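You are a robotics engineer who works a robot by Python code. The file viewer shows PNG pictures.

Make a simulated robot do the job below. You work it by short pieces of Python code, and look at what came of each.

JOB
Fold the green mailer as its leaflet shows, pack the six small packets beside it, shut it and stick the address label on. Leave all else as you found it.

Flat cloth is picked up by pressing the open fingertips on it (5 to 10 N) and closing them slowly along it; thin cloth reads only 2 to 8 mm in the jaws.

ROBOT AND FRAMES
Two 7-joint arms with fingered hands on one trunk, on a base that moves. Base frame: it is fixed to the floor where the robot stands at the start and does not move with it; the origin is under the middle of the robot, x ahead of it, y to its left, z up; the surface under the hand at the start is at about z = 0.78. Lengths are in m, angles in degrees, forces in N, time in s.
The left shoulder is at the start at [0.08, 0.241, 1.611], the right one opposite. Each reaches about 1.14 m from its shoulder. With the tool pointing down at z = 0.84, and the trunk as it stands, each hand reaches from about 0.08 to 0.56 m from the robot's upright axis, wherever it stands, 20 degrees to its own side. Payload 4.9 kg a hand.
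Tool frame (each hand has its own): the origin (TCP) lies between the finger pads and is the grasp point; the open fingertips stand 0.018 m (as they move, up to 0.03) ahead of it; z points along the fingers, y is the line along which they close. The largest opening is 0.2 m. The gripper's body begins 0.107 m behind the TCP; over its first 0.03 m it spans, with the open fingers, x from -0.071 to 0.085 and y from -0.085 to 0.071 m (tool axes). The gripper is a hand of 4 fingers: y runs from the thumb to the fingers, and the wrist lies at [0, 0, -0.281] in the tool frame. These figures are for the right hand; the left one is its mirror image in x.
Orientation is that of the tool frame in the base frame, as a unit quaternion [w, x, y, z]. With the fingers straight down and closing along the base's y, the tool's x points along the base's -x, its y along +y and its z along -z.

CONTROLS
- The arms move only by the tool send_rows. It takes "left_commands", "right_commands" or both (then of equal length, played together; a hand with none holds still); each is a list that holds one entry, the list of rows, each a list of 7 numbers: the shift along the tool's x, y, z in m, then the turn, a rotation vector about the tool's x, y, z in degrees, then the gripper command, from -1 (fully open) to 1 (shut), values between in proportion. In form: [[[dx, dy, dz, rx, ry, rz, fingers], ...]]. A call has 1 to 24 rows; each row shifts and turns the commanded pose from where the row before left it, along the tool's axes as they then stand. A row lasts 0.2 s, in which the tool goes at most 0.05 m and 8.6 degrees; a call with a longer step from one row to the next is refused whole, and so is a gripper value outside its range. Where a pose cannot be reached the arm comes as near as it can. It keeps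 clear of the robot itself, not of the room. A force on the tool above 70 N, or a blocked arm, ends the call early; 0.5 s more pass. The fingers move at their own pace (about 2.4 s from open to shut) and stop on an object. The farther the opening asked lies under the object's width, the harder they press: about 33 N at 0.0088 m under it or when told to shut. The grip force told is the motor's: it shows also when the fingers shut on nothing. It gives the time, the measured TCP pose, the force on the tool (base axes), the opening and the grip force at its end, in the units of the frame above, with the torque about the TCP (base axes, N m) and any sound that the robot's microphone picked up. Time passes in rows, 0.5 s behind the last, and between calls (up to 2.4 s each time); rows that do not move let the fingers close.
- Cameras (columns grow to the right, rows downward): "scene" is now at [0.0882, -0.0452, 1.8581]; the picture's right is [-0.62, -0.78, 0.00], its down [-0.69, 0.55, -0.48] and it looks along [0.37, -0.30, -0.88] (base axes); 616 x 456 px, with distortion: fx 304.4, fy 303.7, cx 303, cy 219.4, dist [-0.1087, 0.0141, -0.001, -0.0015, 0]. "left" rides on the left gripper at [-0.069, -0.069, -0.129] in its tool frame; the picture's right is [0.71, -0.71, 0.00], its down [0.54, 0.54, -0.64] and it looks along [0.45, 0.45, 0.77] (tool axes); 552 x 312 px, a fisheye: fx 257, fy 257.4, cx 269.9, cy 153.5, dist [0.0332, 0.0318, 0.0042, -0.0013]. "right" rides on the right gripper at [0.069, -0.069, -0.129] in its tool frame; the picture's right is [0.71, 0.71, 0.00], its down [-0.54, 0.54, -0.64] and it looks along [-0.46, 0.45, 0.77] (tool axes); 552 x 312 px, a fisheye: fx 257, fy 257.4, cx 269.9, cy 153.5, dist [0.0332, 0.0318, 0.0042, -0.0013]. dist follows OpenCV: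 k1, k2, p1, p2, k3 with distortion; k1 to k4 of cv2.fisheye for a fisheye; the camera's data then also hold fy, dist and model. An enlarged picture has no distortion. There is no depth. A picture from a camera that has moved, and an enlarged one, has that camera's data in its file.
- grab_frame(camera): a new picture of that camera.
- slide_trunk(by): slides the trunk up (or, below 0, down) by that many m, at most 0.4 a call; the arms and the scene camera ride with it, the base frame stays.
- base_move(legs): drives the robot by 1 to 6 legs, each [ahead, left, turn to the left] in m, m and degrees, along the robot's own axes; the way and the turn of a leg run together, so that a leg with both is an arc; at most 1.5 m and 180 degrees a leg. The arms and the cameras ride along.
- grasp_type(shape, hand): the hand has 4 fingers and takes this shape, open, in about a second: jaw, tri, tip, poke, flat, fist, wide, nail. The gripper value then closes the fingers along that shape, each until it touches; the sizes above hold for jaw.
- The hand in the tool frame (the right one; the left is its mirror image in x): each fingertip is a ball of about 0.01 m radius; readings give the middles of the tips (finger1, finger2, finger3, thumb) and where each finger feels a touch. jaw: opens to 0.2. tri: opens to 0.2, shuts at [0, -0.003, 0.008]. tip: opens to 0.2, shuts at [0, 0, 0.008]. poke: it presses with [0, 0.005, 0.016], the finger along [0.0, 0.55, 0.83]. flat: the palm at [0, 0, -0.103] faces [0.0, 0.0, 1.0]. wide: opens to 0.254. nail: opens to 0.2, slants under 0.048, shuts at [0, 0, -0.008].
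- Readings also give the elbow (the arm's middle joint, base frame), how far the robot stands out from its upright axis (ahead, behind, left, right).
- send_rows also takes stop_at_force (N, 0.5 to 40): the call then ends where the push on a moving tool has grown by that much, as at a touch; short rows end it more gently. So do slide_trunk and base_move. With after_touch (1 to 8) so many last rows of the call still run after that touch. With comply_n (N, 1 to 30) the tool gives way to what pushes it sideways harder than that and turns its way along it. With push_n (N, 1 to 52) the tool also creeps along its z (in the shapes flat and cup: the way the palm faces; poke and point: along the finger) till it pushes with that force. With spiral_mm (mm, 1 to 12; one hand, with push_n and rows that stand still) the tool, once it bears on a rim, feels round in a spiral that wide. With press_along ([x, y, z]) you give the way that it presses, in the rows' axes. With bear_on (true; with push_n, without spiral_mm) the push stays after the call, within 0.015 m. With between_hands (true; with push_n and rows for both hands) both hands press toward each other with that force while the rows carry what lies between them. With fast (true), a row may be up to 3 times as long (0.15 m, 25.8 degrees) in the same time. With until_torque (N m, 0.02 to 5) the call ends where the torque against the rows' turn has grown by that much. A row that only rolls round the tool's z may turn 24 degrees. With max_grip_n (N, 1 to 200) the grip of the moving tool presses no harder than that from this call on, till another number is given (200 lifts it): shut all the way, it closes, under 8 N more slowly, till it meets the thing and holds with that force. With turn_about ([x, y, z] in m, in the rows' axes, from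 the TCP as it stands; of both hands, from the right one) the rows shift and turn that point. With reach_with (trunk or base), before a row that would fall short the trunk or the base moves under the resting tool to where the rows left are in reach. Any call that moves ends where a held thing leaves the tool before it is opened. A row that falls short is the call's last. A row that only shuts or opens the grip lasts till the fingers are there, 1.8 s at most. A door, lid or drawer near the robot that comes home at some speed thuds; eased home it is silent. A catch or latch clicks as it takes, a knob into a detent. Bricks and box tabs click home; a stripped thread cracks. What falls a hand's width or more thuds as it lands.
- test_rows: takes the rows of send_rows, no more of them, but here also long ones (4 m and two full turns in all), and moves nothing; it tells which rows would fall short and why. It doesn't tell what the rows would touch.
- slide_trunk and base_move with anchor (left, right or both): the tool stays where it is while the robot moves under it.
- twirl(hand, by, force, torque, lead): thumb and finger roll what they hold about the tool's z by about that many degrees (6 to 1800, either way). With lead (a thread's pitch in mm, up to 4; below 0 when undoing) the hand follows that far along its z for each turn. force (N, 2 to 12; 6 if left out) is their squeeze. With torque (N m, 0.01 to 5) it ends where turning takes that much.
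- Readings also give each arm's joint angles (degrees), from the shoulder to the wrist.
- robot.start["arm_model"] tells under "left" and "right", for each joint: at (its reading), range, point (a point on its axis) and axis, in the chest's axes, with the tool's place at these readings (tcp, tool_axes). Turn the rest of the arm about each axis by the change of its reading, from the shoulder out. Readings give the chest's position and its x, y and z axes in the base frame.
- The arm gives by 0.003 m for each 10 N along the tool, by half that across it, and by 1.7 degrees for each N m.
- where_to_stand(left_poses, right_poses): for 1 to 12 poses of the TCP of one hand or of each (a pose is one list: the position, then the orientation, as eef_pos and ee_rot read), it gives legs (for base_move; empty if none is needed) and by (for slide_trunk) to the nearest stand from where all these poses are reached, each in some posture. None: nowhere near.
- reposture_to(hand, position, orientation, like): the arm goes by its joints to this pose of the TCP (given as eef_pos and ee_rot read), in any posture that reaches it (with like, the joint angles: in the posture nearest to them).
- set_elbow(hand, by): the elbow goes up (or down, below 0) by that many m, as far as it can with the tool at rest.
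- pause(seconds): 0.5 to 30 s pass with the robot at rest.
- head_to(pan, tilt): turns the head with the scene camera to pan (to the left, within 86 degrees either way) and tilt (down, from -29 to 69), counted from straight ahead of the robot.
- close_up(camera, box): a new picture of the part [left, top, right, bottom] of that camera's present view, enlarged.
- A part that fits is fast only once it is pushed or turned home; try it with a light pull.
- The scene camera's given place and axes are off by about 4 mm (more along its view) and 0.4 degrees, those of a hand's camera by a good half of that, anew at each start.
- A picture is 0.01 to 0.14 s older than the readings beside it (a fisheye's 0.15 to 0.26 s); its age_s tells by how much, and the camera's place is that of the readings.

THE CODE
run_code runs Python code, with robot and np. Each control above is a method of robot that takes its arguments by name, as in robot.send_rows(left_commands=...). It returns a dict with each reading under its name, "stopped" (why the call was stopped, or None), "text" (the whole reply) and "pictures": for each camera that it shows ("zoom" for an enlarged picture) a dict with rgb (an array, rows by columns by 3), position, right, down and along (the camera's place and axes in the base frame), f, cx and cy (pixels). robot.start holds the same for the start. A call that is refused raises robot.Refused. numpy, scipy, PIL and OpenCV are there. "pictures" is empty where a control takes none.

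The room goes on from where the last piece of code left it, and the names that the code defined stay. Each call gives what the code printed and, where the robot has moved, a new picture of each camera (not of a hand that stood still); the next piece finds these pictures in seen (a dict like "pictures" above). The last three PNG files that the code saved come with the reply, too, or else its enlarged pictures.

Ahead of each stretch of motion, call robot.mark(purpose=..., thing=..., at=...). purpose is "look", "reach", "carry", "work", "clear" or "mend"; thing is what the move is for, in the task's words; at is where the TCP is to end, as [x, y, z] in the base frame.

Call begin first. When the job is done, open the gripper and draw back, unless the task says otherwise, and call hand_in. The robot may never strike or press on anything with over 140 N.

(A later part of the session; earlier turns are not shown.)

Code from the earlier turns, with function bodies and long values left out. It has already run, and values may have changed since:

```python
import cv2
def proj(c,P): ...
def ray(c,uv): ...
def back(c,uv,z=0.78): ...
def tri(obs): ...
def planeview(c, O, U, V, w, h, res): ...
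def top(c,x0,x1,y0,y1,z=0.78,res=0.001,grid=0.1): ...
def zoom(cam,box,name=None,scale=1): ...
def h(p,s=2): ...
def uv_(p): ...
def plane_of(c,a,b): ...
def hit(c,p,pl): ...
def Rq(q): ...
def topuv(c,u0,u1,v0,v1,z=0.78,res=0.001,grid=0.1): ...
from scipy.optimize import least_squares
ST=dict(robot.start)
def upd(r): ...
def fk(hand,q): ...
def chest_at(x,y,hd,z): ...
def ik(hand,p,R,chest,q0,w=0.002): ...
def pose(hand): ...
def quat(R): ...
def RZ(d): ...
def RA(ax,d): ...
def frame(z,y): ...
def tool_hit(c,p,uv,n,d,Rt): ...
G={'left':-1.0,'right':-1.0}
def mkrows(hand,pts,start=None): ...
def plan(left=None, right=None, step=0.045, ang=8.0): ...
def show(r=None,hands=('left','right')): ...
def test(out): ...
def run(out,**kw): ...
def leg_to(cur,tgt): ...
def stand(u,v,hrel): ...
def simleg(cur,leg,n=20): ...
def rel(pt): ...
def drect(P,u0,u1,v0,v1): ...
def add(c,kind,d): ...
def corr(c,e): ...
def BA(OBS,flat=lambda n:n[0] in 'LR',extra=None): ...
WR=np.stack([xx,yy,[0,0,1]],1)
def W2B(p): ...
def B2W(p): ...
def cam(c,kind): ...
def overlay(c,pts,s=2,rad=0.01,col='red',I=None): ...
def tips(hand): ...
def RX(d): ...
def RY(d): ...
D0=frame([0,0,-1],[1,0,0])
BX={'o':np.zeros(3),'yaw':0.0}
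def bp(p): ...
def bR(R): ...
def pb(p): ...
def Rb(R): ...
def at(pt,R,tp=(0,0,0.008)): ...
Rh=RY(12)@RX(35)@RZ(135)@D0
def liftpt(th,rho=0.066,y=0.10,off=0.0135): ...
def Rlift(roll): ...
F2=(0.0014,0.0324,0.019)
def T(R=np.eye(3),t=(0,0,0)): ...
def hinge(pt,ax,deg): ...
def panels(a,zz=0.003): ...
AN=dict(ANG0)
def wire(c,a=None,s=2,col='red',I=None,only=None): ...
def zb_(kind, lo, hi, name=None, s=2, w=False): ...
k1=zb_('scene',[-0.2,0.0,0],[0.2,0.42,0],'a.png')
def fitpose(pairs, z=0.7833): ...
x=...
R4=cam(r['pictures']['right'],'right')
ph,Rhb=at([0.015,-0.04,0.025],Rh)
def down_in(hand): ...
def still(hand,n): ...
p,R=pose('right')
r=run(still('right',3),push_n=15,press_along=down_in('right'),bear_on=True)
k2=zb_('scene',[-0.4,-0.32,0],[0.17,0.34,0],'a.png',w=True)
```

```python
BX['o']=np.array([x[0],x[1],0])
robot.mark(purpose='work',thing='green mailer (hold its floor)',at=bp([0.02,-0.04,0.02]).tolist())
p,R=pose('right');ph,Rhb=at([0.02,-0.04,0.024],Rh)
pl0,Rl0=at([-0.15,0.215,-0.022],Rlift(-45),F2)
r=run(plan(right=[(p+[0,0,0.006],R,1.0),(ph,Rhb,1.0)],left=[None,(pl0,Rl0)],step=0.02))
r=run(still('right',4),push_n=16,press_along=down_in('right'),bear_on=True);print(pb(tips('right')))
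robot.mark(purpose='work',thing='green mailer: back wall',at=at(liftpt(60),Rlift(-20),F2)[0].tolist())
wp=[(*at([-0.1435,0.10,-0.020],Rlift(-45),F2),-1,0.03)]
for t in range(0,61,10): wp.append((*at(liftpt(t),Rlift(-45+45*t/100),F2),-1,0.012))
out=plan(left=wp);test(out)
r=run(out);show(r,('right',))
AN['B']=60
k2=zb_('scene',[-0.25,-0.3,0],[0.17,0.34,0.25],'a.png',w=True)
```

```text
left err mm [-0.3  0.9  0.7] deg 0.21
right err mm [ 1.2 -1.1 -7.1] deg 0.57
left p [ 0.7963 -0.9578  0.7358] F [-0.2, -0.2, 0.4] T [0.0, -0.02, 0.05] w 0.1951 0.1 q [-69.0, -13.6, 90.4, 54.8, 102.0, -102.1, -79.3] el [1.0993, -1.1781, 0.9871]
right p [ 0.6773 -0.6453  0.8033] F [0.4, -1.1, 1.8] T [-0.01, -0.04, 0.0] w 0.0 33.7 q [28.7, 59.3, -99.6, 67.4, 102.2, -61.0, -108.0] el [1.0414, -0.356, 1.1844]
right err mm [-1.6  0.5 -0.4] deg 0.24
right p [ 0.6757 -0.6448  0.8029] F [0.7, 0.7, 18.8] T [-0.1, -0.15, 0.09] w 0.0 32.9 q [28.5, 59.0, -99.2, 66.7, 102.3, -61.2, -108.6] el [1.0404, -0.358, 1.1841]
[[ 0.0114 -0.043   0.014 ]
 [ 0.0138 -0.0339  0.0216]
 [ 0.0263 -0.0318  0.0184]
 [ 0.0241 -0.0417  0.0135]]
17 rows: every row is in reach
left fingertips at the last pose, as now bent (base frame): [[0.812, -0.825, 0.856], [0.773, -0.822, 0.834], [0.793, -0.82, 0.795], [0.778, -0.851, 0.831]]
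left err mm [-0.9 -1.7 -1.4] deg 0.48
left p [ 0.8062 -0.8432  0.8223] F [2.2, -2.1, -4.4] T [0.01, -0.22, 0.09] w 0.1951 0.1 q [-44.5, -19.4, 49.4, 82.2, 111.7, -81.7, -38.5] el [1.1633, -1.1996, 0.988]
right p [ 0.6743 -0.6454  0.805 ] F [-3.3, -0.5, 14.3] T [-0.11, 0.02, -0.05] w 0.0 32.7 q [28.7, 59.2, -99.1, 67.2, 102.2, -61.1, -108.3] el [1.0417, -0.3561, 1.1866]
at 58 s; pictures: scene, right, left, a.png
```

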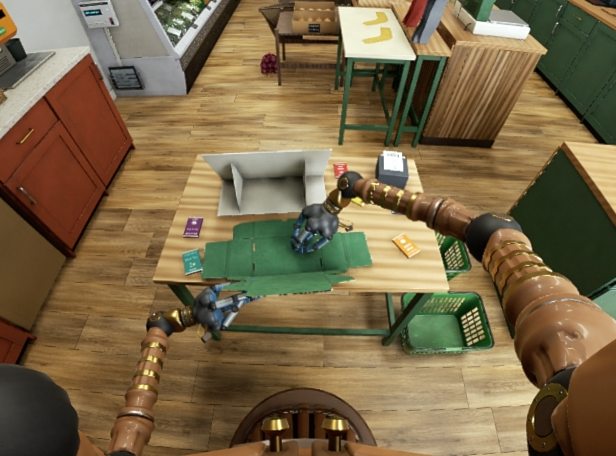

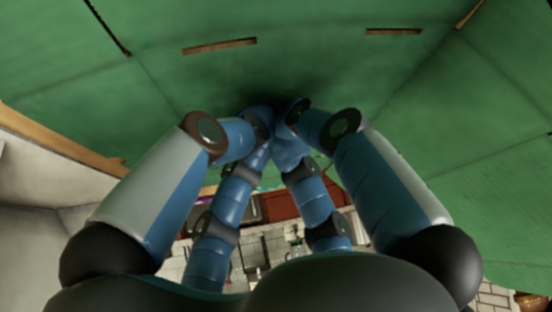

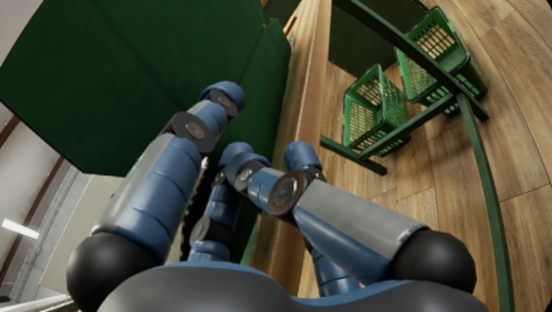

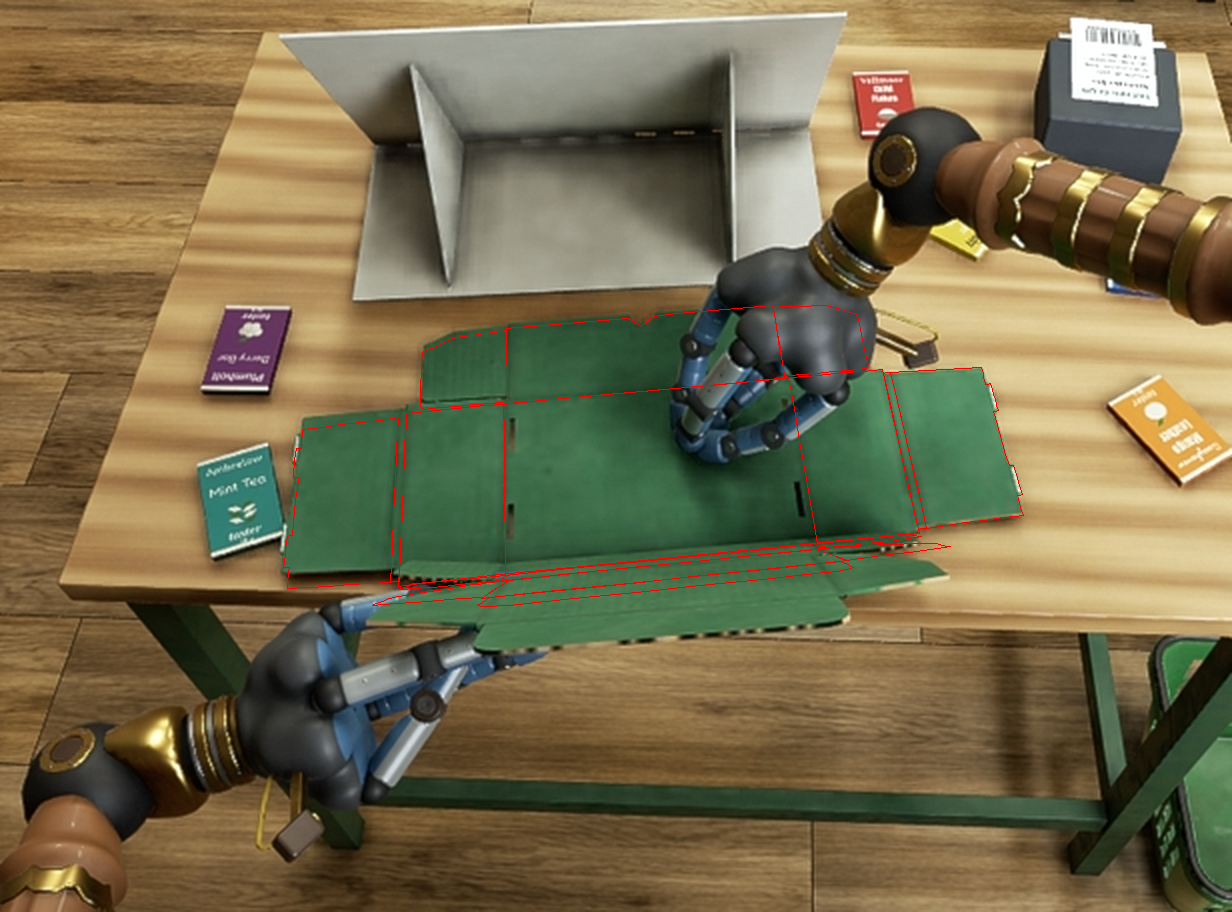

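```python
def Fb(hand): return np.array(ST[hand+'_force'])@(WR@RZ(BX['yaw']))
r=run(still('right',3),push_n=27,press_along=down_in('right'),bear_on=True);print(pb(tips('right')),Fb('left'))
robot.mark(purpose='work',thing='green mailer: back wall',at=at(liftpt(100),Rlift(0),F2)[0].tolist())
wp=[(*at(liftpt(t),Rlift(-45+45*t/100),F2),-1,0.012) for t in range(70,101,10)]
out=plan(left=wp);out['left']+=[out['left'][-1]]*3
r=run(out);show(r,('right',));print(Fb('left'),Fb('right'),pb(tips('left')))
AN['B']=95
k2=zb_('scene',[-0.2,-0.3,0],[0.17,0.34,0.25],'a.png',w=True)
```

```text
right err mm [-0.1  0.5 -2.4] deg 0.16
right p [ 0.6742 -0.6449  0.8026] F [-4.7, 0.3, 24.0] T [-0.13, -0.03, -0.04] w 0.0 32.4 q [28.4, 58.7, -98.7, 66.3, 102.2, -61.2, -109.0] el [1.0445, -0.3603, 1.1826]
[[ 0.0121 -0.0416  0.0137]
 [ 0.0152 -0.0334  0.0214]
 [ 0.0277 -0.0313  0.0181]
 [ 0.0256 -0.0411  0.0132]] [-2.62    1.2593 -2.9   ]
left err mm [0.4 2.1 3.2] deg 0.65
left p [ 0.7673 -0.8288  0.8539] F [3.9, 1.2, -0.7] T [-0.02, -0.02, -0.04] w 0.1951 0.1 q [-50.7, -15.1, 58.8, 82.9, 108.2, -83.8, -15.5] el [1.1347, -1.1736, 0.9822]
  > left_touch: [-, [0.006, 0.0415, 0.0121], -, -]
right p [ 0.6742 -0.6447  0.8024] F [-6.0, -1.5, 26.1] T [-0.17, -0.03, -0.02] w 0.0 33.1 q [28.4, 58.7, -98.6, 66.2, 102.3, -61.3, -109.1] el [1.0421, -0.3584, 1.1827]
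  > left_touch: [-, [0.006, 0.0415, 0.0121], -, -]
[-3.4511 -2.1772 -0.7   ] [ 5.3998  3.0154 26.1   ] [[-0.1066  0.0937  0.1069]
 [-0.0749  0.0966  0.0734]
 [-0.1071  0.09    0.0429]
 [-0.0911  0.1219  0.0736]]
at 62 s; pictures: scene, right, left, a.png
```

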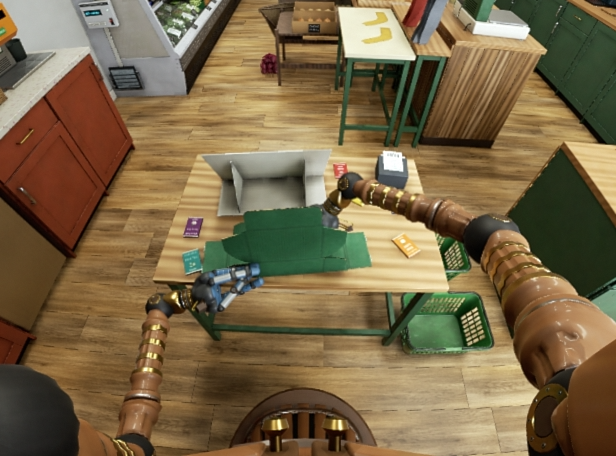

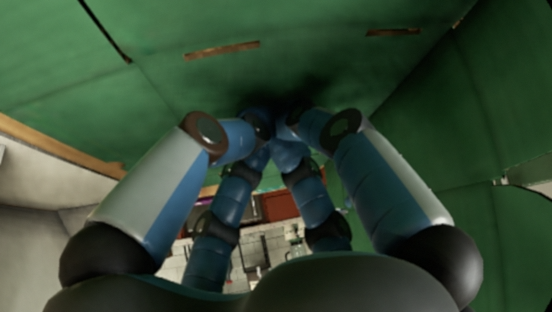

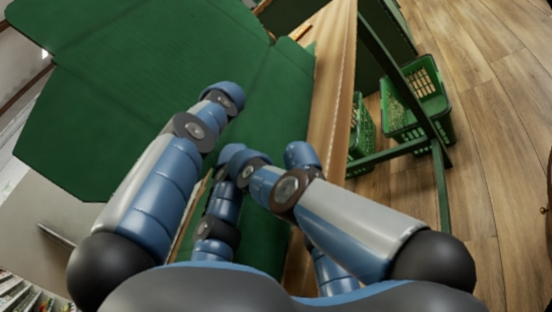

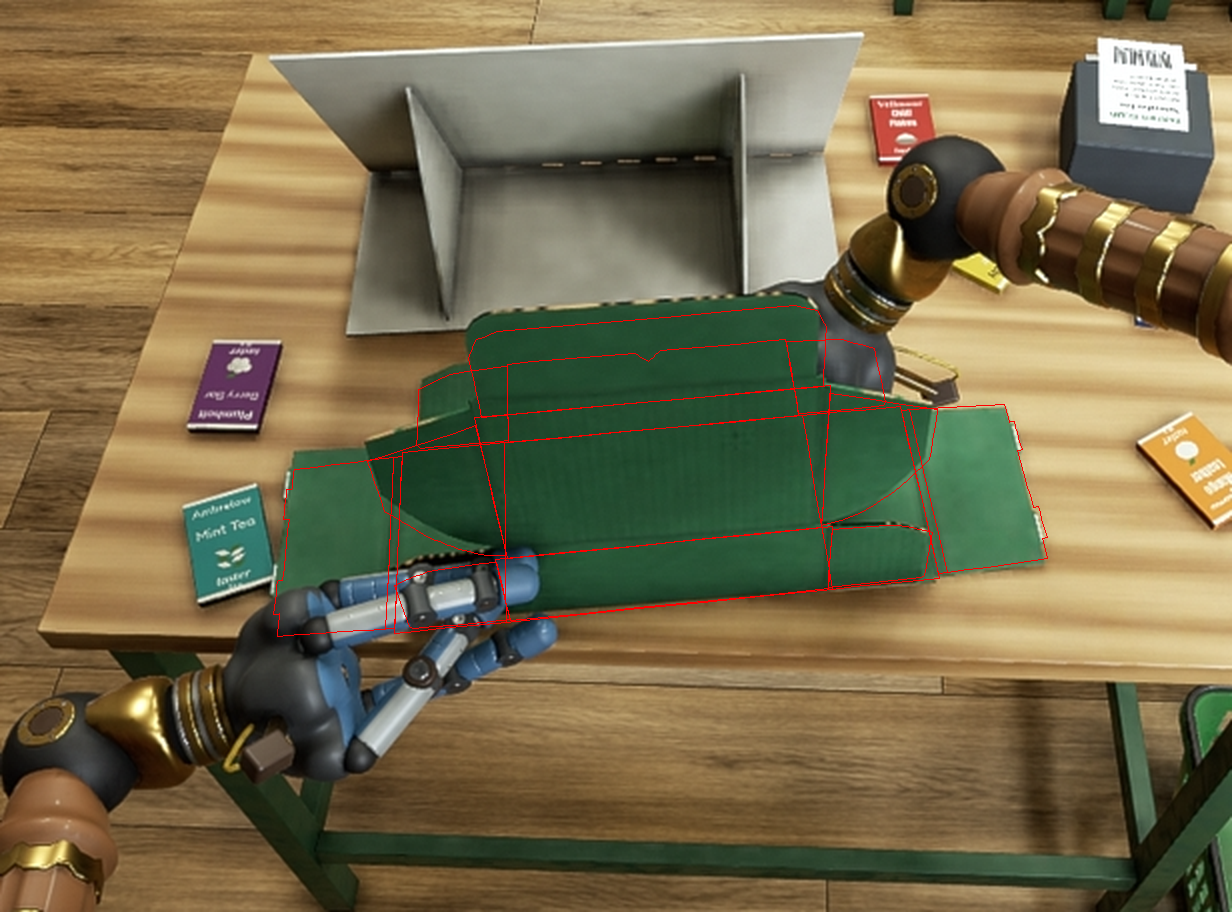

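```python
R5=cam(seen['right'],'right');p,R=pose('right')
for nm,px in [('PIP',(345,125)),('DIP',(297,108))]: print(nm,[tool_hit(R5,p,px,[0,1,0],d,R) for d in(-0.009,-0.011)])
for nm,px in [('PIP',(205,131)),('DIP',(259,127))]: print(nm,[tool_hit(R5,p,px,[1,0,0],d,R) for d in(0.009,0.011)])
FB=np.array([0.058,-0.108]);L1_,L2_,L3_=0.066,0.040,0.026
def finger2d(r,z=0.008,phi=None):
    if phi is None: phi=np.interp(r,[0.012,0.045,0.11],[-33,-18,8])
    tip=np.array([r,z]);dip=tip-L3_*np.array([np.sin(np.radians(phi)),np.cos(np.radians(phi))])
    d=np.linalg.norm(dip-FB);u=(dip-FB)/d;a=min((L1_**2-L2_**2+d*d)/(2*d),L1_);hh=np.sqrt(max(L1_**2-a*a,0))
    return np.array([FB,FB+a*u+hh*np.array([u[1],-u[0]]),dip,tip])
print(finger2d(0.012),finger2d(0.11))
def handpts(hand,shape='jaw',r=0.012):
    # spheres (x,y,z,radius,finger index) in the tool frame
    m=1 if hand=='right' else -1;dirs=[(m,0),(0,1),(-m,0),(0,-1)];S=[]
    for i,(dx,dy) in enumerate(dirs):
        if shape=='jaw': J=finger2d(r)
        elif shape=='flat': J=np.array([FB,(0.045,-0.043),(0.038,-0.005),(0.033,0.019)]) if i<3 else np.array([FB,(0.03,-0.048),(-0.003,-0.022),(-0.023,-0.007)])
        else: J=SHAPES[shape](i,r)
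        for a,b,n in zip(J[:-1],J[1:],(7,5,4)):
            for q in np.linspace(a,b,n): S.append([q[0]*dx,q[0]*dy,q[1],0.0115,i])
        for rr,z,rad in[(0.05,-0.13,0.024),(0.04,-0.15,0.026)]: S.append([rr*dx,rr*dy,z,rad,4])
    for z,rad in[(-0.145,0.045),(-0.175,0.035),(-0.21,0.032),(-0.25,0.04),(-0.281,0.048)]: S.append([0,0,z,rad,4])
    for t,rad in[(0,0.017),(0.3,0.012),(0.6,0.012)]: S.append([0.072*m*(1-t),-0.072*(1-t),-0.138-0.07*t,rad,5])
    return np.array(S)
SHAPES={}
def polydist(P,poly):
    n=np.zeros(3)
    for i in range(len(poly)): n+=np.cross(poly[i],poly[(i+1)%len(poly)])
    n/=np.linalg.norm(n);dn=(P-poly[0])@n;u=poly[1]-poly[0];u/=np.linalg.norm(u);v=np.cross(n,u)
    q=np.stack([(poly-poly[0])@u,(poly-poly[0])@v],1).astype(np.float32)*1000;pp=np.stack([(P-poly[0])@u,(P-poly[0])@v],1)*1000
    d2=np.array([max(0,-cv2.pointPolygonTest(q,(float(a),float(b)),True)) for a,b in pp])/1000
    return np.hypot(dn,d2)
def Wspheres(hand,p,R,shape='jaw',r=0.012): S=handpts(hand,shape,r);S[:,:3]=B2W(S[:,:3]@R.T+p);return S
LEAF=[np.array([[0.1856,0.3065,0.278],[0.2042,-0.0977,0.278],[0.365,-0.092,0.003],[0.346,0.318,0.003]]),
      np.array([[0.176,0.2325,0.003],[0.232,0.235,0.2],[0.345,0.24,0.003]]),np.array([[0.187,-0.02,0.003],[0.243,-0.018,0.2],[0.357,-0.014,0.003]]),
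      np.array([[0.1605,0.3146,0.003],[0.1804,-0.1046,0.003],[0.36,-0.096,0.003],[0.342,0.322,0.003]])]
TABLE=np.array([[-0.1065,0.5,0],[-0.1475,-0.48,0],[0.48,-0.51,0],[0.52,0.47,0]])
def clear(hand,p,R,a=None,shape='jaw',r=0.012,other=None,lim=0.012,skip=()):
    S=Wspheres(hand,p,R,shape,r);Pb=(S[:,:3]-BX['o'])@RZ(BX['yaw']);o={}
    def note(n,d):
        i=np.argmin(d)
        if d[i]<lim and n not in skip: o[n]=(int(round(d[i]*1000)),'f1 f2 f3 th body cam'.split()[int(S[i,4])])
    for n,pl in panels(a or AN,0.0015).items(): note(n,polydist(Pb,pl)-S[:,3]-0.0015)
    note('leaflet',np.min([polydist(S[:,:3],pl) for pl in LEAF],0)-S[:,3]-0.003);note('table',polydist(S[:,:3],TABLE)-S[:,3])
    if other is not None: note('other',(np.linalg.norm(S[:,None,:3]-other[None,:,:3],axis=2)-other[None,:,3]).min(1)-S[:,3])
    return o
for t in(97,105,110,115,120): print(t,clear('right',p,R,dict(AN,B=t),lim=0.03))
I=wire(k2,dict(AN,B=97))
for hd_,sh in(('right','jaw'),('left','flat')):
    for s_ in Wspheres(hd_,*pose(hd_),sh): overlay(k2,W2B(s_[:3]),2,s_[3],'yellow',I)
I.save('a.png')
```

```text
PIP [array([ 0.0501, -0.009 , -0.0441]), array([ 0.0507, -0.011 , -0.0468])]
DIP [array([ 0.0294, -0.009 , -0.0061]), array([ 0.0307, -0.011 , -0.0101])]
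PIP [array([ 0.009 , -0.0457, -0.0437]), array([ 0.011 , -0.0465, -0.0466])]
DIP [array([ 0.009 , -0.0174, -0.0118]), array([ 0.011 , -0.0192, -0.0157])]
[[ 0.058  -0.108 ]
 [ 0.0544 -0.0421]
 [ 0.0262 -0.0138]
 [ 0.012   0.008 ]] [[ 0.058  -0.108 ]
 [ 0.1002 -0.0573]
 [ 0.1064 -0.0177]
 [ 0.11    0.008 ]]
97 {'base': (-5, 'th'), 'F': (16, 'th'), 'eFR': (21, 'th'), 'oR': (19, 'th'), 'table': (-2, 'th')}
105 {'base': (-5, 'th'), 'F': (16, 'th'), 'lid': (23, 'body'), 'eFR': (21, 'th'), 'oR': (19, 'th'), 'dR': (26, 'body'), 'table': (-2, 'th')}
110 {'base': (-5, 'th'), 'F': (16, 'th'), 'lid': (8, 'body'), 'tuck': (29, 'body'), 'eFR': (21, 'th'), 'oR': (19, 'th'), 'dR': (12, 'body'), 'table': (-2, 'th')}
115 {'base': (-5, 'th'), 'F': (16, 'th'), 'B': (23, 'f1'), 'lid': (-7, 'body'), 'tuck': (17, 'body'), 'eFR': (21, 'th'), 'eBR': (24, 'f1'), 'oR': (19, 'th'), 'dR': (-5, 'body'), 'table': (-2, 'th')}
120 {'base': (-5, 'th'), 'F': (16, 'th'), 'B': (17, 'f1'), 'lid': (-22, 'body'), 'tuck': (10, 'body'), 'eFR': (21, 'th'), 'eBR': (18, 'f1'), 'oR': (19, 'th'), 'dR': (-22, 'body'), 'table': (-2, 'th')}
at 62 s; pictures: a.png
```

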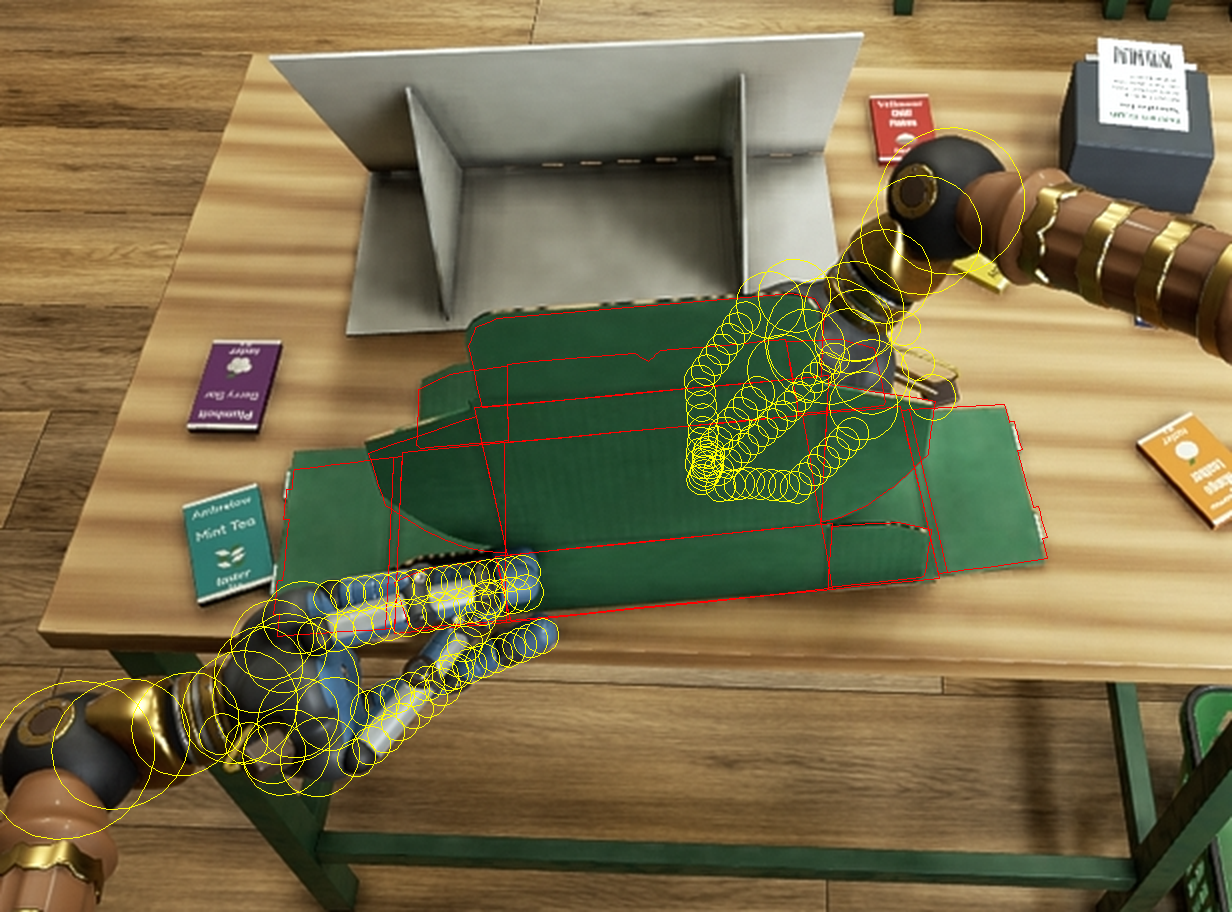

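```python
for t in(108,116): print(t,clear('left',*at(liftpt(t,0.063),Rlift(5),F2),dict(AN,B=t-3),'flat'))
wp=[(*at(liftpt(t,0.063),Rlift(5),F2),-1,0.006) for t in (108,116)]
out=plan(left=wp);out['left']+=[out['left'][-1]]*3
r=run(out);print(Fb('left'),Fb('right'))
AN['B']=113
k3=zb_('scene',[-0.2,-0.3,0],[0.17,0.34,0.25],'a.png',w=True)
robot.mark(purpose='clear',thing='green mailer: back wall',at=bp([-0.13,0.16,0.09]).tolist())
wp=[(*at(liftpt(95,0.064),Rlift(5),F2),-1,0.012),(*at([-0.135,0.16,0.085],Rlift(5),F2),-1,0.03)]
r=run(plan(left=wp));print(Fb('left'),Fb('right'))
AN['B']=90
k4=zb_('scene',[-0.2,-0.3,0],[0.17,0.34,0.25],'b.png',w=True)
```

```text
108 {'B': (-3, 'f2'), 'lid': (3, 'f2'), 'eBL': (-3, 'f2'), 'dL': (6, 'f2')}
116 {'B': (-3, 'f2'), 'lid': (3, 'f2'), 'eBL': (-3, 'f2'), 'dL': (6, 'f2')}
left err mm [-2.2 -0.6 -1.5] deg 0.57
left p [ 0.7477 -0.8271  0.8473] F [6.4, -3.0, 2.7] T [-0.04, 0.15, 0.17] w 0.1951 0.1 q [-53.4, -11.5, 65.2, 80.2, 104.5, -86.2, -9.9] el [1.1218, -1.1518, 0.9763]
  > left_touch: [-, [0.0023, 0.0436, -0.0053], -, -]
[-6.9615  1.2239  2.7   ] [ 6.7047  2.0218 24.7   ]
left err mm [ 2.4  2.3 -2.3] deg 0.41
left p [ 0.8071 -0.9012  0.8659] F [-0.4, 0.1, -0.1] T [-0.01, -0.01, -0.03] w 0.1951 0.1 q [-43.8, -24.2, 52.8, 88.4, 114.8, -84.8, -11.1] el [1.1775, -1.2314, 1.0016]
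  > left_touch: [-, [-0.0025, 0.0383, 0.0109], -, -]
[ 0.4122  0.008  -0.1   ] [ 4.4323  1.614  25.2   ]
at 66 s; pictures: scene, left, a.png, b.png
```

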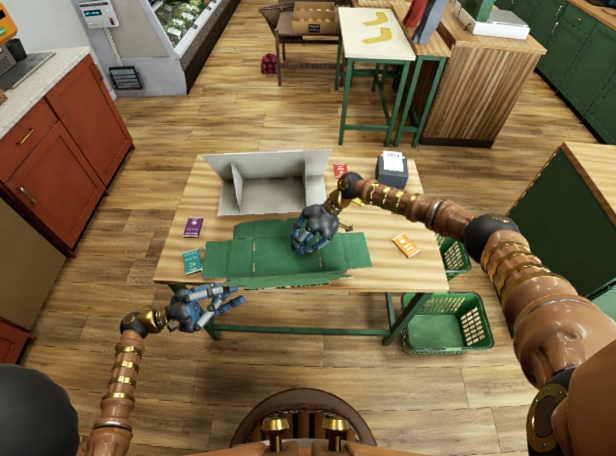

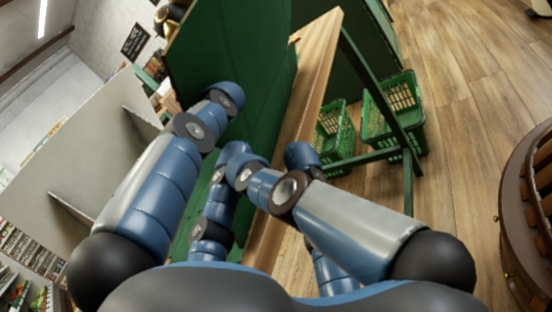

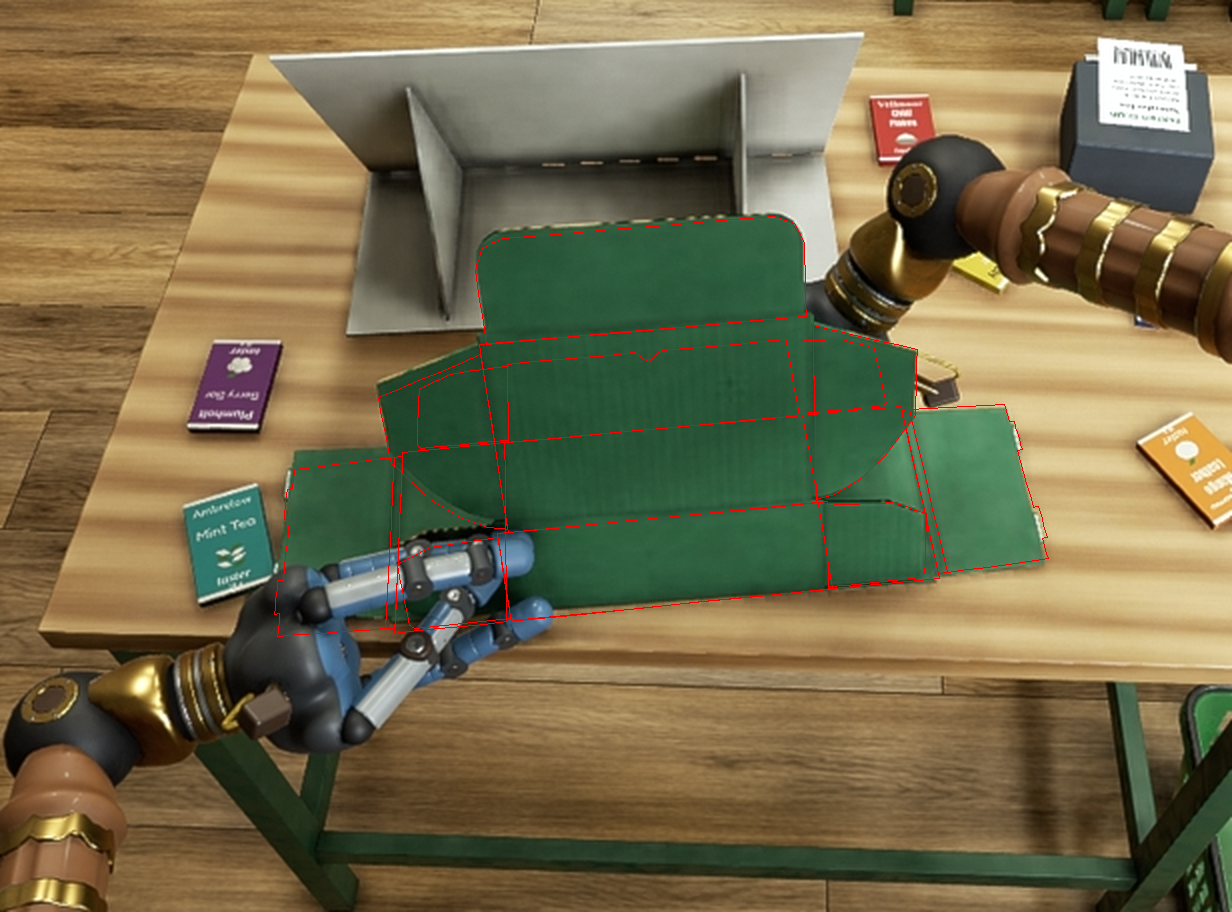

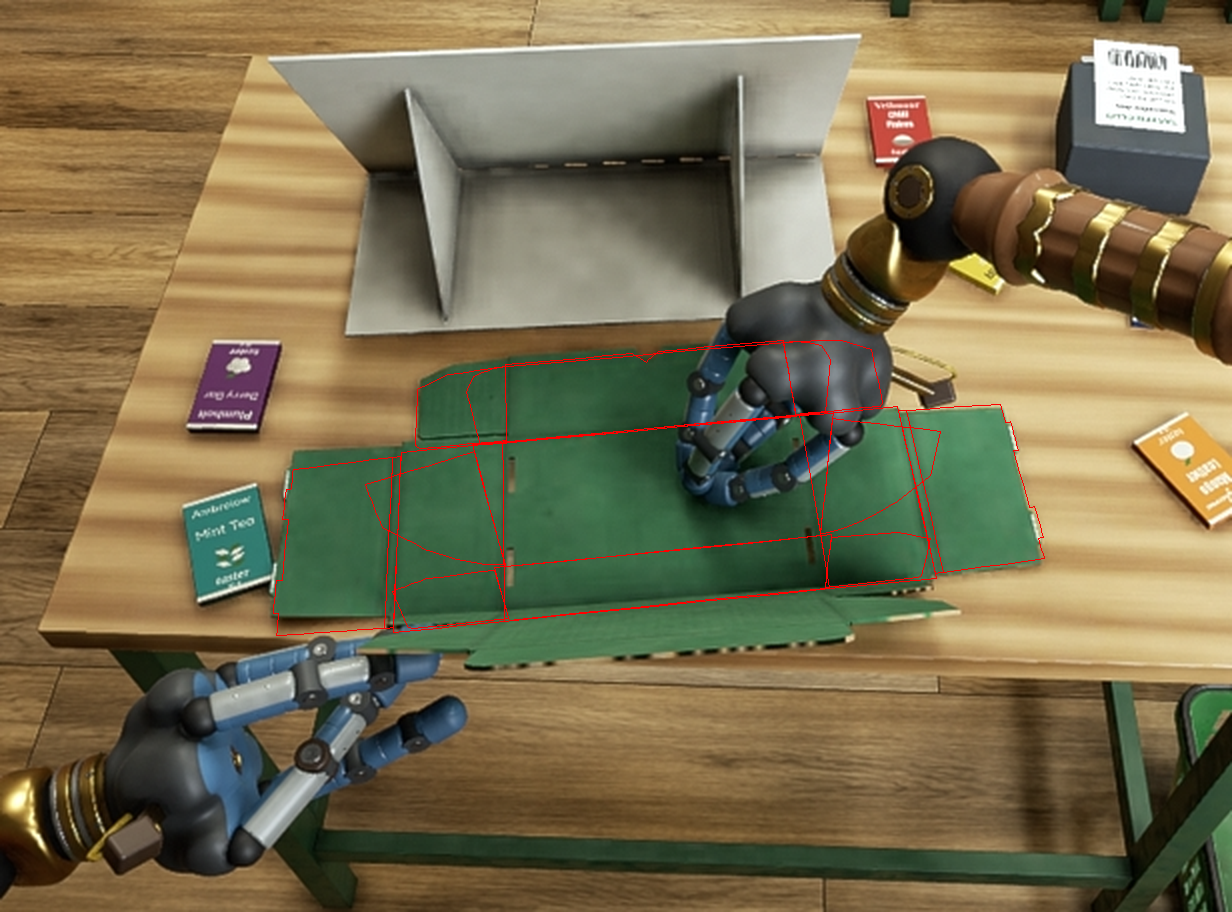

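```python
x=fitpose([(k4,h((294,451)),(0.0706,0.281)),(k4,h((273,616)),(-0.0706,0.281)),(k4,h((507,435)),(0.0783,0.116)),(k4,h((1000,405)),(0.0706,-0.281)),(k4,h((1040,558)),(-0.0706,-0.281))])
BX['o']=np.array([x[0],x[1],0]);BX['yaw']=x[2]
def cost(o): return sum(min(0,v[0]-10) for v in o.values())
best=[]
for hx in(0.06,0.09,0.12,0.14):
  for hy in(-0.04,-0.07,-0.10):
    for ro in(40,52):
      for fw in(5,20):
        R_=RY(fw)@RX(ro)@RZ(135)@D0
        o=clear('right',*at([hx,hy,0.02],R_),dict(AN,B=146),lim=0.03,skip=('base','F','table','eFR','oR','sR','iR'))
        best.append((min([v[0] for v in o.values()]+[30]),hx,hy,ro,fw,o))
best.sort(key=lambda b:-b[0])
for b in best[:12]: print(b)
```

```text
pose [-0.0078  0.0493  4.1287] res mm [-2.2 -1.1 -0.7 -0.2  4.   1.1  0.3 -0.5 -1.3  0.7]
(4, 0.12, -0.1, 52, 20, {'lid': (16, 'f2'), 'tuck': (25, 'f2'), 'dR': (4, 'f2'), 'leaflet': (6, 'th')})
(2, 0.14, -0.1, 40, 20, {'lid': (16, 'f2'), 'tuck': (16, 'f2'), 'dR': (18, 'f2'), 'leaflet': (2, 'th')})
(0, 0.12, -0.1, 40, 20, {'lid': (5, 'f2'), 'tuck': (10, 'f2'), 'dR': (0, 'f2'), 'leaflet': (9, 'th')})
(0, 0.14, -0.1, 52, 5, {'lid': (20, 'f2'), 'tuck': (30, 'f2'), 'dR': (2, 'f2'), 'leaflet': (0, 'th')})
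(-1, 0.12, -0.07, 52, 20, {'lid': (2, 'f2'), 'tuck': (7, 'f2'), 'dR': (-1, 'f2'), 'leaflet': (6, 'th')})
(-4, 0.14, -0.1, 40, 5, {'lid': (6, 'f2'), 'tuck': (13, 'f2'), 'dR': (-4, 'f2'), 'leaflet': (11, 'th')})
(-5, 0.14, -0.07, 52, 5, {'lid': (3, 'f2'), 'tuck': (10, 'f2'), 'dR': (-5, 'f2'), 'leaflet': (0, 'th')})
(-7, 0.14, -0.07, 40, 20, {'lid': (11, 'f2'), 'tuck': (-2, 'f2'), 'dR': (18, 'f2'), 'leaflet': (-7, 'f3')})
(-10, 0.06, -0.1, 52, 20, {'lid': (-6, 'f2'), 'eBR': (29, 'f1'), 'dR': (-10, 'f2')})
(-10, 0.12, -0.04, 52, 20, {'lid': (-8, 'f2'), 'tuck': (-10, 'f2'), 'dR': (1, 'f2'), 'leaflet': (7, 'th')})
(-10, 0.12, -0.07, 40, 20, {'lid': (-8, 'f2'), 'tuck': (-10, 'f2'), 'dR': (0, 'f2'), 'leaflet': (9, 'th')})
(-10, 0.14, -0.04, 52, 20, {'lid': (11, 'f2'), 'tuck': (0, 'f2'), 'dR': (18, 'f2'), 'leaflet': (-10, 'th')})
at 66 s; pictures: none, as the robot has not moved
```

```python
def chk(out,angf=None,shapes={},rs={},skip=(),lim=0.008,every=1):
    n=len(next(iter(out.values())))
    for i in range(0,n,every):
        a=angf(i) if angf else AN;msg=[]
        P={k:(out[k][i][:2] if k in out else pose(k)) for k in('left','right')}
        rr={k:(rs[k] if k in rs else 0.012) for k in P}
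        for k in out:
            o_='left' if k=='right' else 'right'
            oth=Wspheres(o_,*P[o_],shapes.get(o_,'jaw'),rr[o_])
            o=clear(k,*P[k],a,shapes.get(k,'jaw'),rr[k],oth,lim,skip)
            if o: msg.append((k,o))
        if msg: print(i,msg)
Rh2=RY(25)@RX(50)@RZ(135)@D0
HP=[0.058,-0.085]
for t in(135,140,145): print(t,clear('right',*at([*HP,0.02],Rh2),dict(AN,B=t),lim=0.02))
def Rpush(t): return RY(max(t-90,0))@RZ(35)@RX(-90)@D0
AN['B']=57
p,R=pose('right')
outA=plan(right=[(p+[0,0,0.01],R,1.0),(*at([*HP,0.034],Rh2),1.0),(*at([*HP,0.027],Rh2),1.0)],
   left=[at([-0.155,0.15,0.07],RZ(20)@RX(-91)@D0,F2),at(liftpt(48,0.066,-0.02),Rpush(50),F2),at(liftpt(55,0.066,-0.03),Rpush(55),F2)],step=0.03,ang=6)
chk(outA,shapes={'left':'flat'});test(outA)
for t in(60,75,90,110,130,145): print(t,clear('left',*at(liftpt(t,0.064,-0.03),Rpush(t),F2),dict(AN,B=t),'flat'))
```

```text
135 {'base': (-4, 'th'), 'F': (-2, 'th'), 'lid': (8, 'f2'), 'eFR': (-8, 'th'), 'oR': (-4, 'th'), 'iR': (14, 'cam'), 'dR': (-14, 'body'), 'table': (-5, 'th')}
140 {'base': (-4, 'th'), 'F': (-2, 'th'), 'lid': (-5, 'f2'), 'eFR': (-8, 'th'), 'oR': (-4, 'th'), 'iR': (14, 'cam'), 'dR': (-15, 'body'), 'table': (-5, 'th')}
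145 {'base': (-4, 'th'), 'F': (-2, 'th'), 'lid': (-11, 'f2'), 'eFR': (-8, 'th'), 'oR': (-4, 'th'), 'iR': (14, 'cam'), 'dR': (-16, 'body'), 'table': (-5, 'th')}
0 [('left', {'dL': (7, 'f2')}), ('right', {'base': (0, 'th'), 'table': (3, 'th')})]
1 [('right', {'base': (5, 'th')})]
2 [('right', {'base': (6, 'th')})]
3 [('right', {'base': (6, 'th')})]
4 [('right', {'base': (7, 'th')})]
5 [('right', {'base': (8, 'th')})]
7 [('right', {'eFR': (8, 'th')})]
8 [('right', {'eFR': (6, 'th')})]
9 [('left', {'B': (1, 'f2'), 'lid': (5, 'f2')}), ('right', {'base': (3, 'th'), 'F': (4, 'th'), 'eFR': (-1, 'th'), 'oR': (3, 'th'), 'table': (2, 'th')})]
10 rows: every row is in reach
left fingertips at the last pose, as now bent (base frame): [[0.831, -0.694, 0.863], [0.803, -0.702, 0.83], [0.832, -0.694, 0.799], [0.819, -0.727, 0.832]]
right fingertips at the last pose, as now bent (base frame): [[0.66, -0.596, 0.796], [0.652, -0.601, 0.804], [0.64, -0.6, 0.799], [0.648, -0.592, 0.793]]
60 {'B': (-1, 'f2'), 'lid': (4, 'f2')}
75 {'B': (-1, 'f2'), 'lid': (4, 'f2')}
90 {'B': (0, 'f2'), 'lid': (4, 'f2')}
110 {'B': (1, 'f2'), 'lid': (5, 'f2')}
130 {'B': (1, 'f2'), 'lid': (5, 'f2')}
145 {'B': (1, 'f2'), 'lid': (6, 'f2')}
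at 66 s; pictures: scene
```

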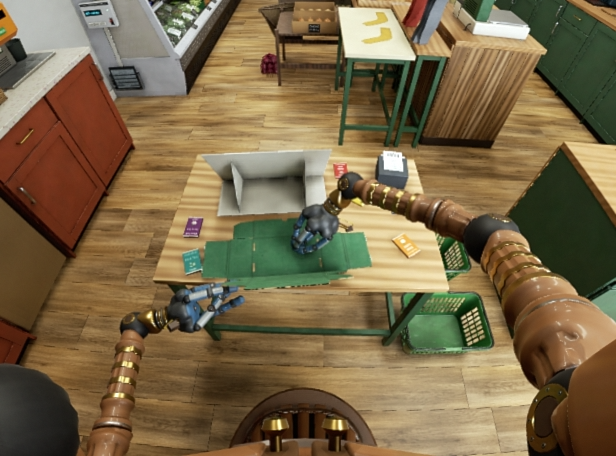

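```python
def Rhold(az,tilt,roll=135): return RZ(az)@RX(tilt)@RZ(roll)@D0   # az>0 leans the wrist toward the front wall
best=[]
for hx in(0.075,0.09,0.105):
  for hy in(-0.08,-0.10):
    for az in(10,25,40):
      for tl in(36,43):
        R_=Rhold(az,tl)
        o=clear('right',*at([hx,hy,0.02],R_),dict(AN,B=141),lim=0.03,skip=('base','F','table','eFR','oR','sR','iR'))
        best.append((min([v[0] for v in o.values()]+[30]),hx,hy,az,tl,o))
best.sort(key=lambda b:-b[0])
for b in best[:16]: print(b)
print(clear('right',*at([0.09,-0.1,0.02],Rhold(25,43)),lim=0.02))
```

```text
(8, 0.105, -0.1, 40, 43, {'lid': (29, 'f2'), 'tuck': (30, 'body'), 'dR': (8, 'f2'), 'leaflet': (13, 'th')})
(5, 0.105, -0.08, 40, 43, {'lid': (18, 'f2'), 'tuck': (23, 'body'), 'dR': (5, 'f2'), 'leaflet': (12, 'body')})
(-3, 0.105, -0.1, 40, 36, {'lid': (21, 'f2'), 'tuck': (13, 'body'), 'dR': (-3, 'f2'), 'leaflet': (15, 'body')})
(-5, 0.105, -0.08, 40, 36, {'lid': (7, 'f2'), 'tuck': (7, 'body'), 'dR': (-5, 'f2'), 'leaflet': (-3, 'body')})
(-6, 0.09, -0.1, 40, 43, {'lid': (21, 'f2'), 'tuck': (21, 'body'), 'dR': (-6, 'f2'), 'leaflet': (18, 'th')})
(-6, 0.105, -0.1, 25, 43, {'lid': (21, 'f2'), 'dR': (-6, 'f2'), 'leaflet': (15, 'th')})
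(-7, 0.09, -0.08, 40, 43, {'lid': (10, 'f2'), 'tuck': (14, 'body'), 'dR': (-7, 'f2'), 'leaflet': (18, 'body')})
(-9, 0.105, -0.08, 25, 43, {'lid': (9, 'f2'), 'tuck': (23, 'body'), 'dR': (-9, 'f2'), 'leaflet': (15, 'th')})
(-11, 0.075, -0.08, 25, 43, {'lid': (-5, 'f2'), 'tuck': (8, 'body'), 'dR': (-11, 'f2')})
(-11, 0.075, -0.08, 40, 43, {'lid': (2, 'f2'), 'tuck': (4, 'body'), 'dR': (-11, 'f2'), 'leaflet': (21, 'body')})
(-11, 0.075, -0.1, 25, 43, {'lid': (6, 'f2'), 'tuck': (24, 'body'), 'dR': (-11, 'f2')})
(-11, 0.075, -0.1, 40, 43, {'lid': (14, 'f2'), 'tuck': (14, 'body'), 'dR': (-11, 'f2'), 'leaflet': (28, 'th')})
(-11, 0.09, -0.08, 25, 36, {'lid': (-8, 'f2'), 'tuck': (-1, 'body'), 'dR': (-11, 'f2'), 'leaflet': (30, 'th')})
(-11, 0.09, -0.08, 25, 43, {'lid': (1, 'f2'), 'tuck': (15, 'body'), 'dR': (-11, 'f2'), 'leaflet': (24, 'th')})
(-11, 0.09, -0.1, 10, 36, {'lid': (-2, 'f2'), 'tuck': (20, 'body'), 'dR': (-11, 'f2')})
(-11, 0.09, -0.1, 25, 36, {'lid': (6, 'f2'), 'tuck': (12, 'body'), 'dR': (-11, 'f2'), 'leaflet': (30, 'th')})
{'base': (2, 'f1'), 'F': (0, 'f1'), 'eFR': (1, 'f1'), 'oR': (4, 'f1'), 'table': (3, 'f1')}
at 66 s; pictures: none, as the robot has not moved
```

```python
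Rh2=Rhold(40,43);HP=[0.10,-0.09]
p,R=pose('right')
outA=plan(right=[(p+[0,0,0.01],R,1.0),(*at([*HP,0.034],Rh2),1.0),(*at([*HP,0.024],Rh2),1.0)],
   left=[at([-0.155,0.15,0.07],RZ(20)@RX(-91)@D0,F2),at(liftpt(46,0.066,-0.035),Rpush(50),F2),at(liftpt(50,0.066,-0.045),Rpush(55),F2)],step=0.03,ang=6)
chk(outA,shapes={'left':'flat'},skip=('base','F','table','eFR','oR'));test(outA)
robot.mark(purpose='work',thing='green mailer: back wall (hold the blank, overbend the crease)',at=bp([*HP,0.02]).tolist())
r=run(outA)
r=run(still('right',4),push_n=24,press_along=down_in('right'),bear_on=True);print(pb(tips('right')))
k4=zb_('scene',[-0.2,-0.3,0],[0.17,0.34,0.25],'a.png',w=True)
k5=zb_('left',[-0.2,-0.15,0],[-0.05,0.1,0.25],'b.png',w=True)
```

```text
0 [('left', {'dL': (7, 'f2')})]
9 [('left', {'B': (6, 'f2')})]
10 rows: right hand would fall short: row 7, 8, 9, 10 (row 7: the arm is stretched; short by 0.004 m and 1.0 degrees; the last pose is in reach with the trunk moved by -0.15 m; with reach_with the robot looks for a place from which the rows are in reach)
left fingertips at the last pose, as now bent (base frame): [[0.839, -0.681, 0.859], [0.811, -0.689, 0.826], [0.84, -0.68, 0.795], [0.827, -0.714, 0.827]]
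right fingertips at the last pose, as now bent (base frame): [[0.618, -0.573, 0.789], [0.619, -0.581, 0.798], [0.608, -0.588, 0.798], [0.606, -0.578, 0.792]]
left err mm [-11.1 -69.3   5.6] deg 4.04
right err mm [ 21.9 -27.4  -2.9] deg 12.69
left p [ 0.8409 -0.7643  0.8319] F [-0.4, -0.3, -0.6] T [-0.03, 0.01, 0.01] w 0.1951 0.0 q [-26.5, -27.9, 18.7, 97.4, 115.9, -50.4, -25.1] el [1.2477, -1.2089, 1.0048]
right p [ 0.6274 -0.6002  0.807 ] F [0.1, -0.3, -0.2] T [0.06, -0.03, 0.01] w 0.0 33.0 q [1.2, 61.7, -84.5, 14.2, 114.5, -84.6, -162.6] el [0.9335, -0.508, 1.2097]
  > right hand out of reach, approached as far as the arm can: row 7 (row 7: the arm is stretched; short by 0.004 m and 1.0 degrees)
right err mm [ 0.1  1.  -2.9] deg 0.11
right p [ 0.6275 -0.5992  0.8041] F [-0.9, 0.3, 0.6] T [-0.02, 0.05, -0.01] w 0.0 33.0 q [0.8, 61.6, -84.3, 13.3, 114.4, -84.6, -163.0] el [0.9359, -0.5121, 1.2103]
  > right hand out of reach, approached as far as the arm can: row 1 (row 1: the arm is stretched; short by 0.0 m and 0.0 degrees)
[[ 0.0658 -0.0789  0.0147]
 [ 0.0633 -0.0698  0.023 ]
 [ 0.0735 -0.0618  0.0215]
 [ 0.0759 -0.072   0.0152]]
at 69 s; pictures: scene, right, left, a.png, b.png
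```

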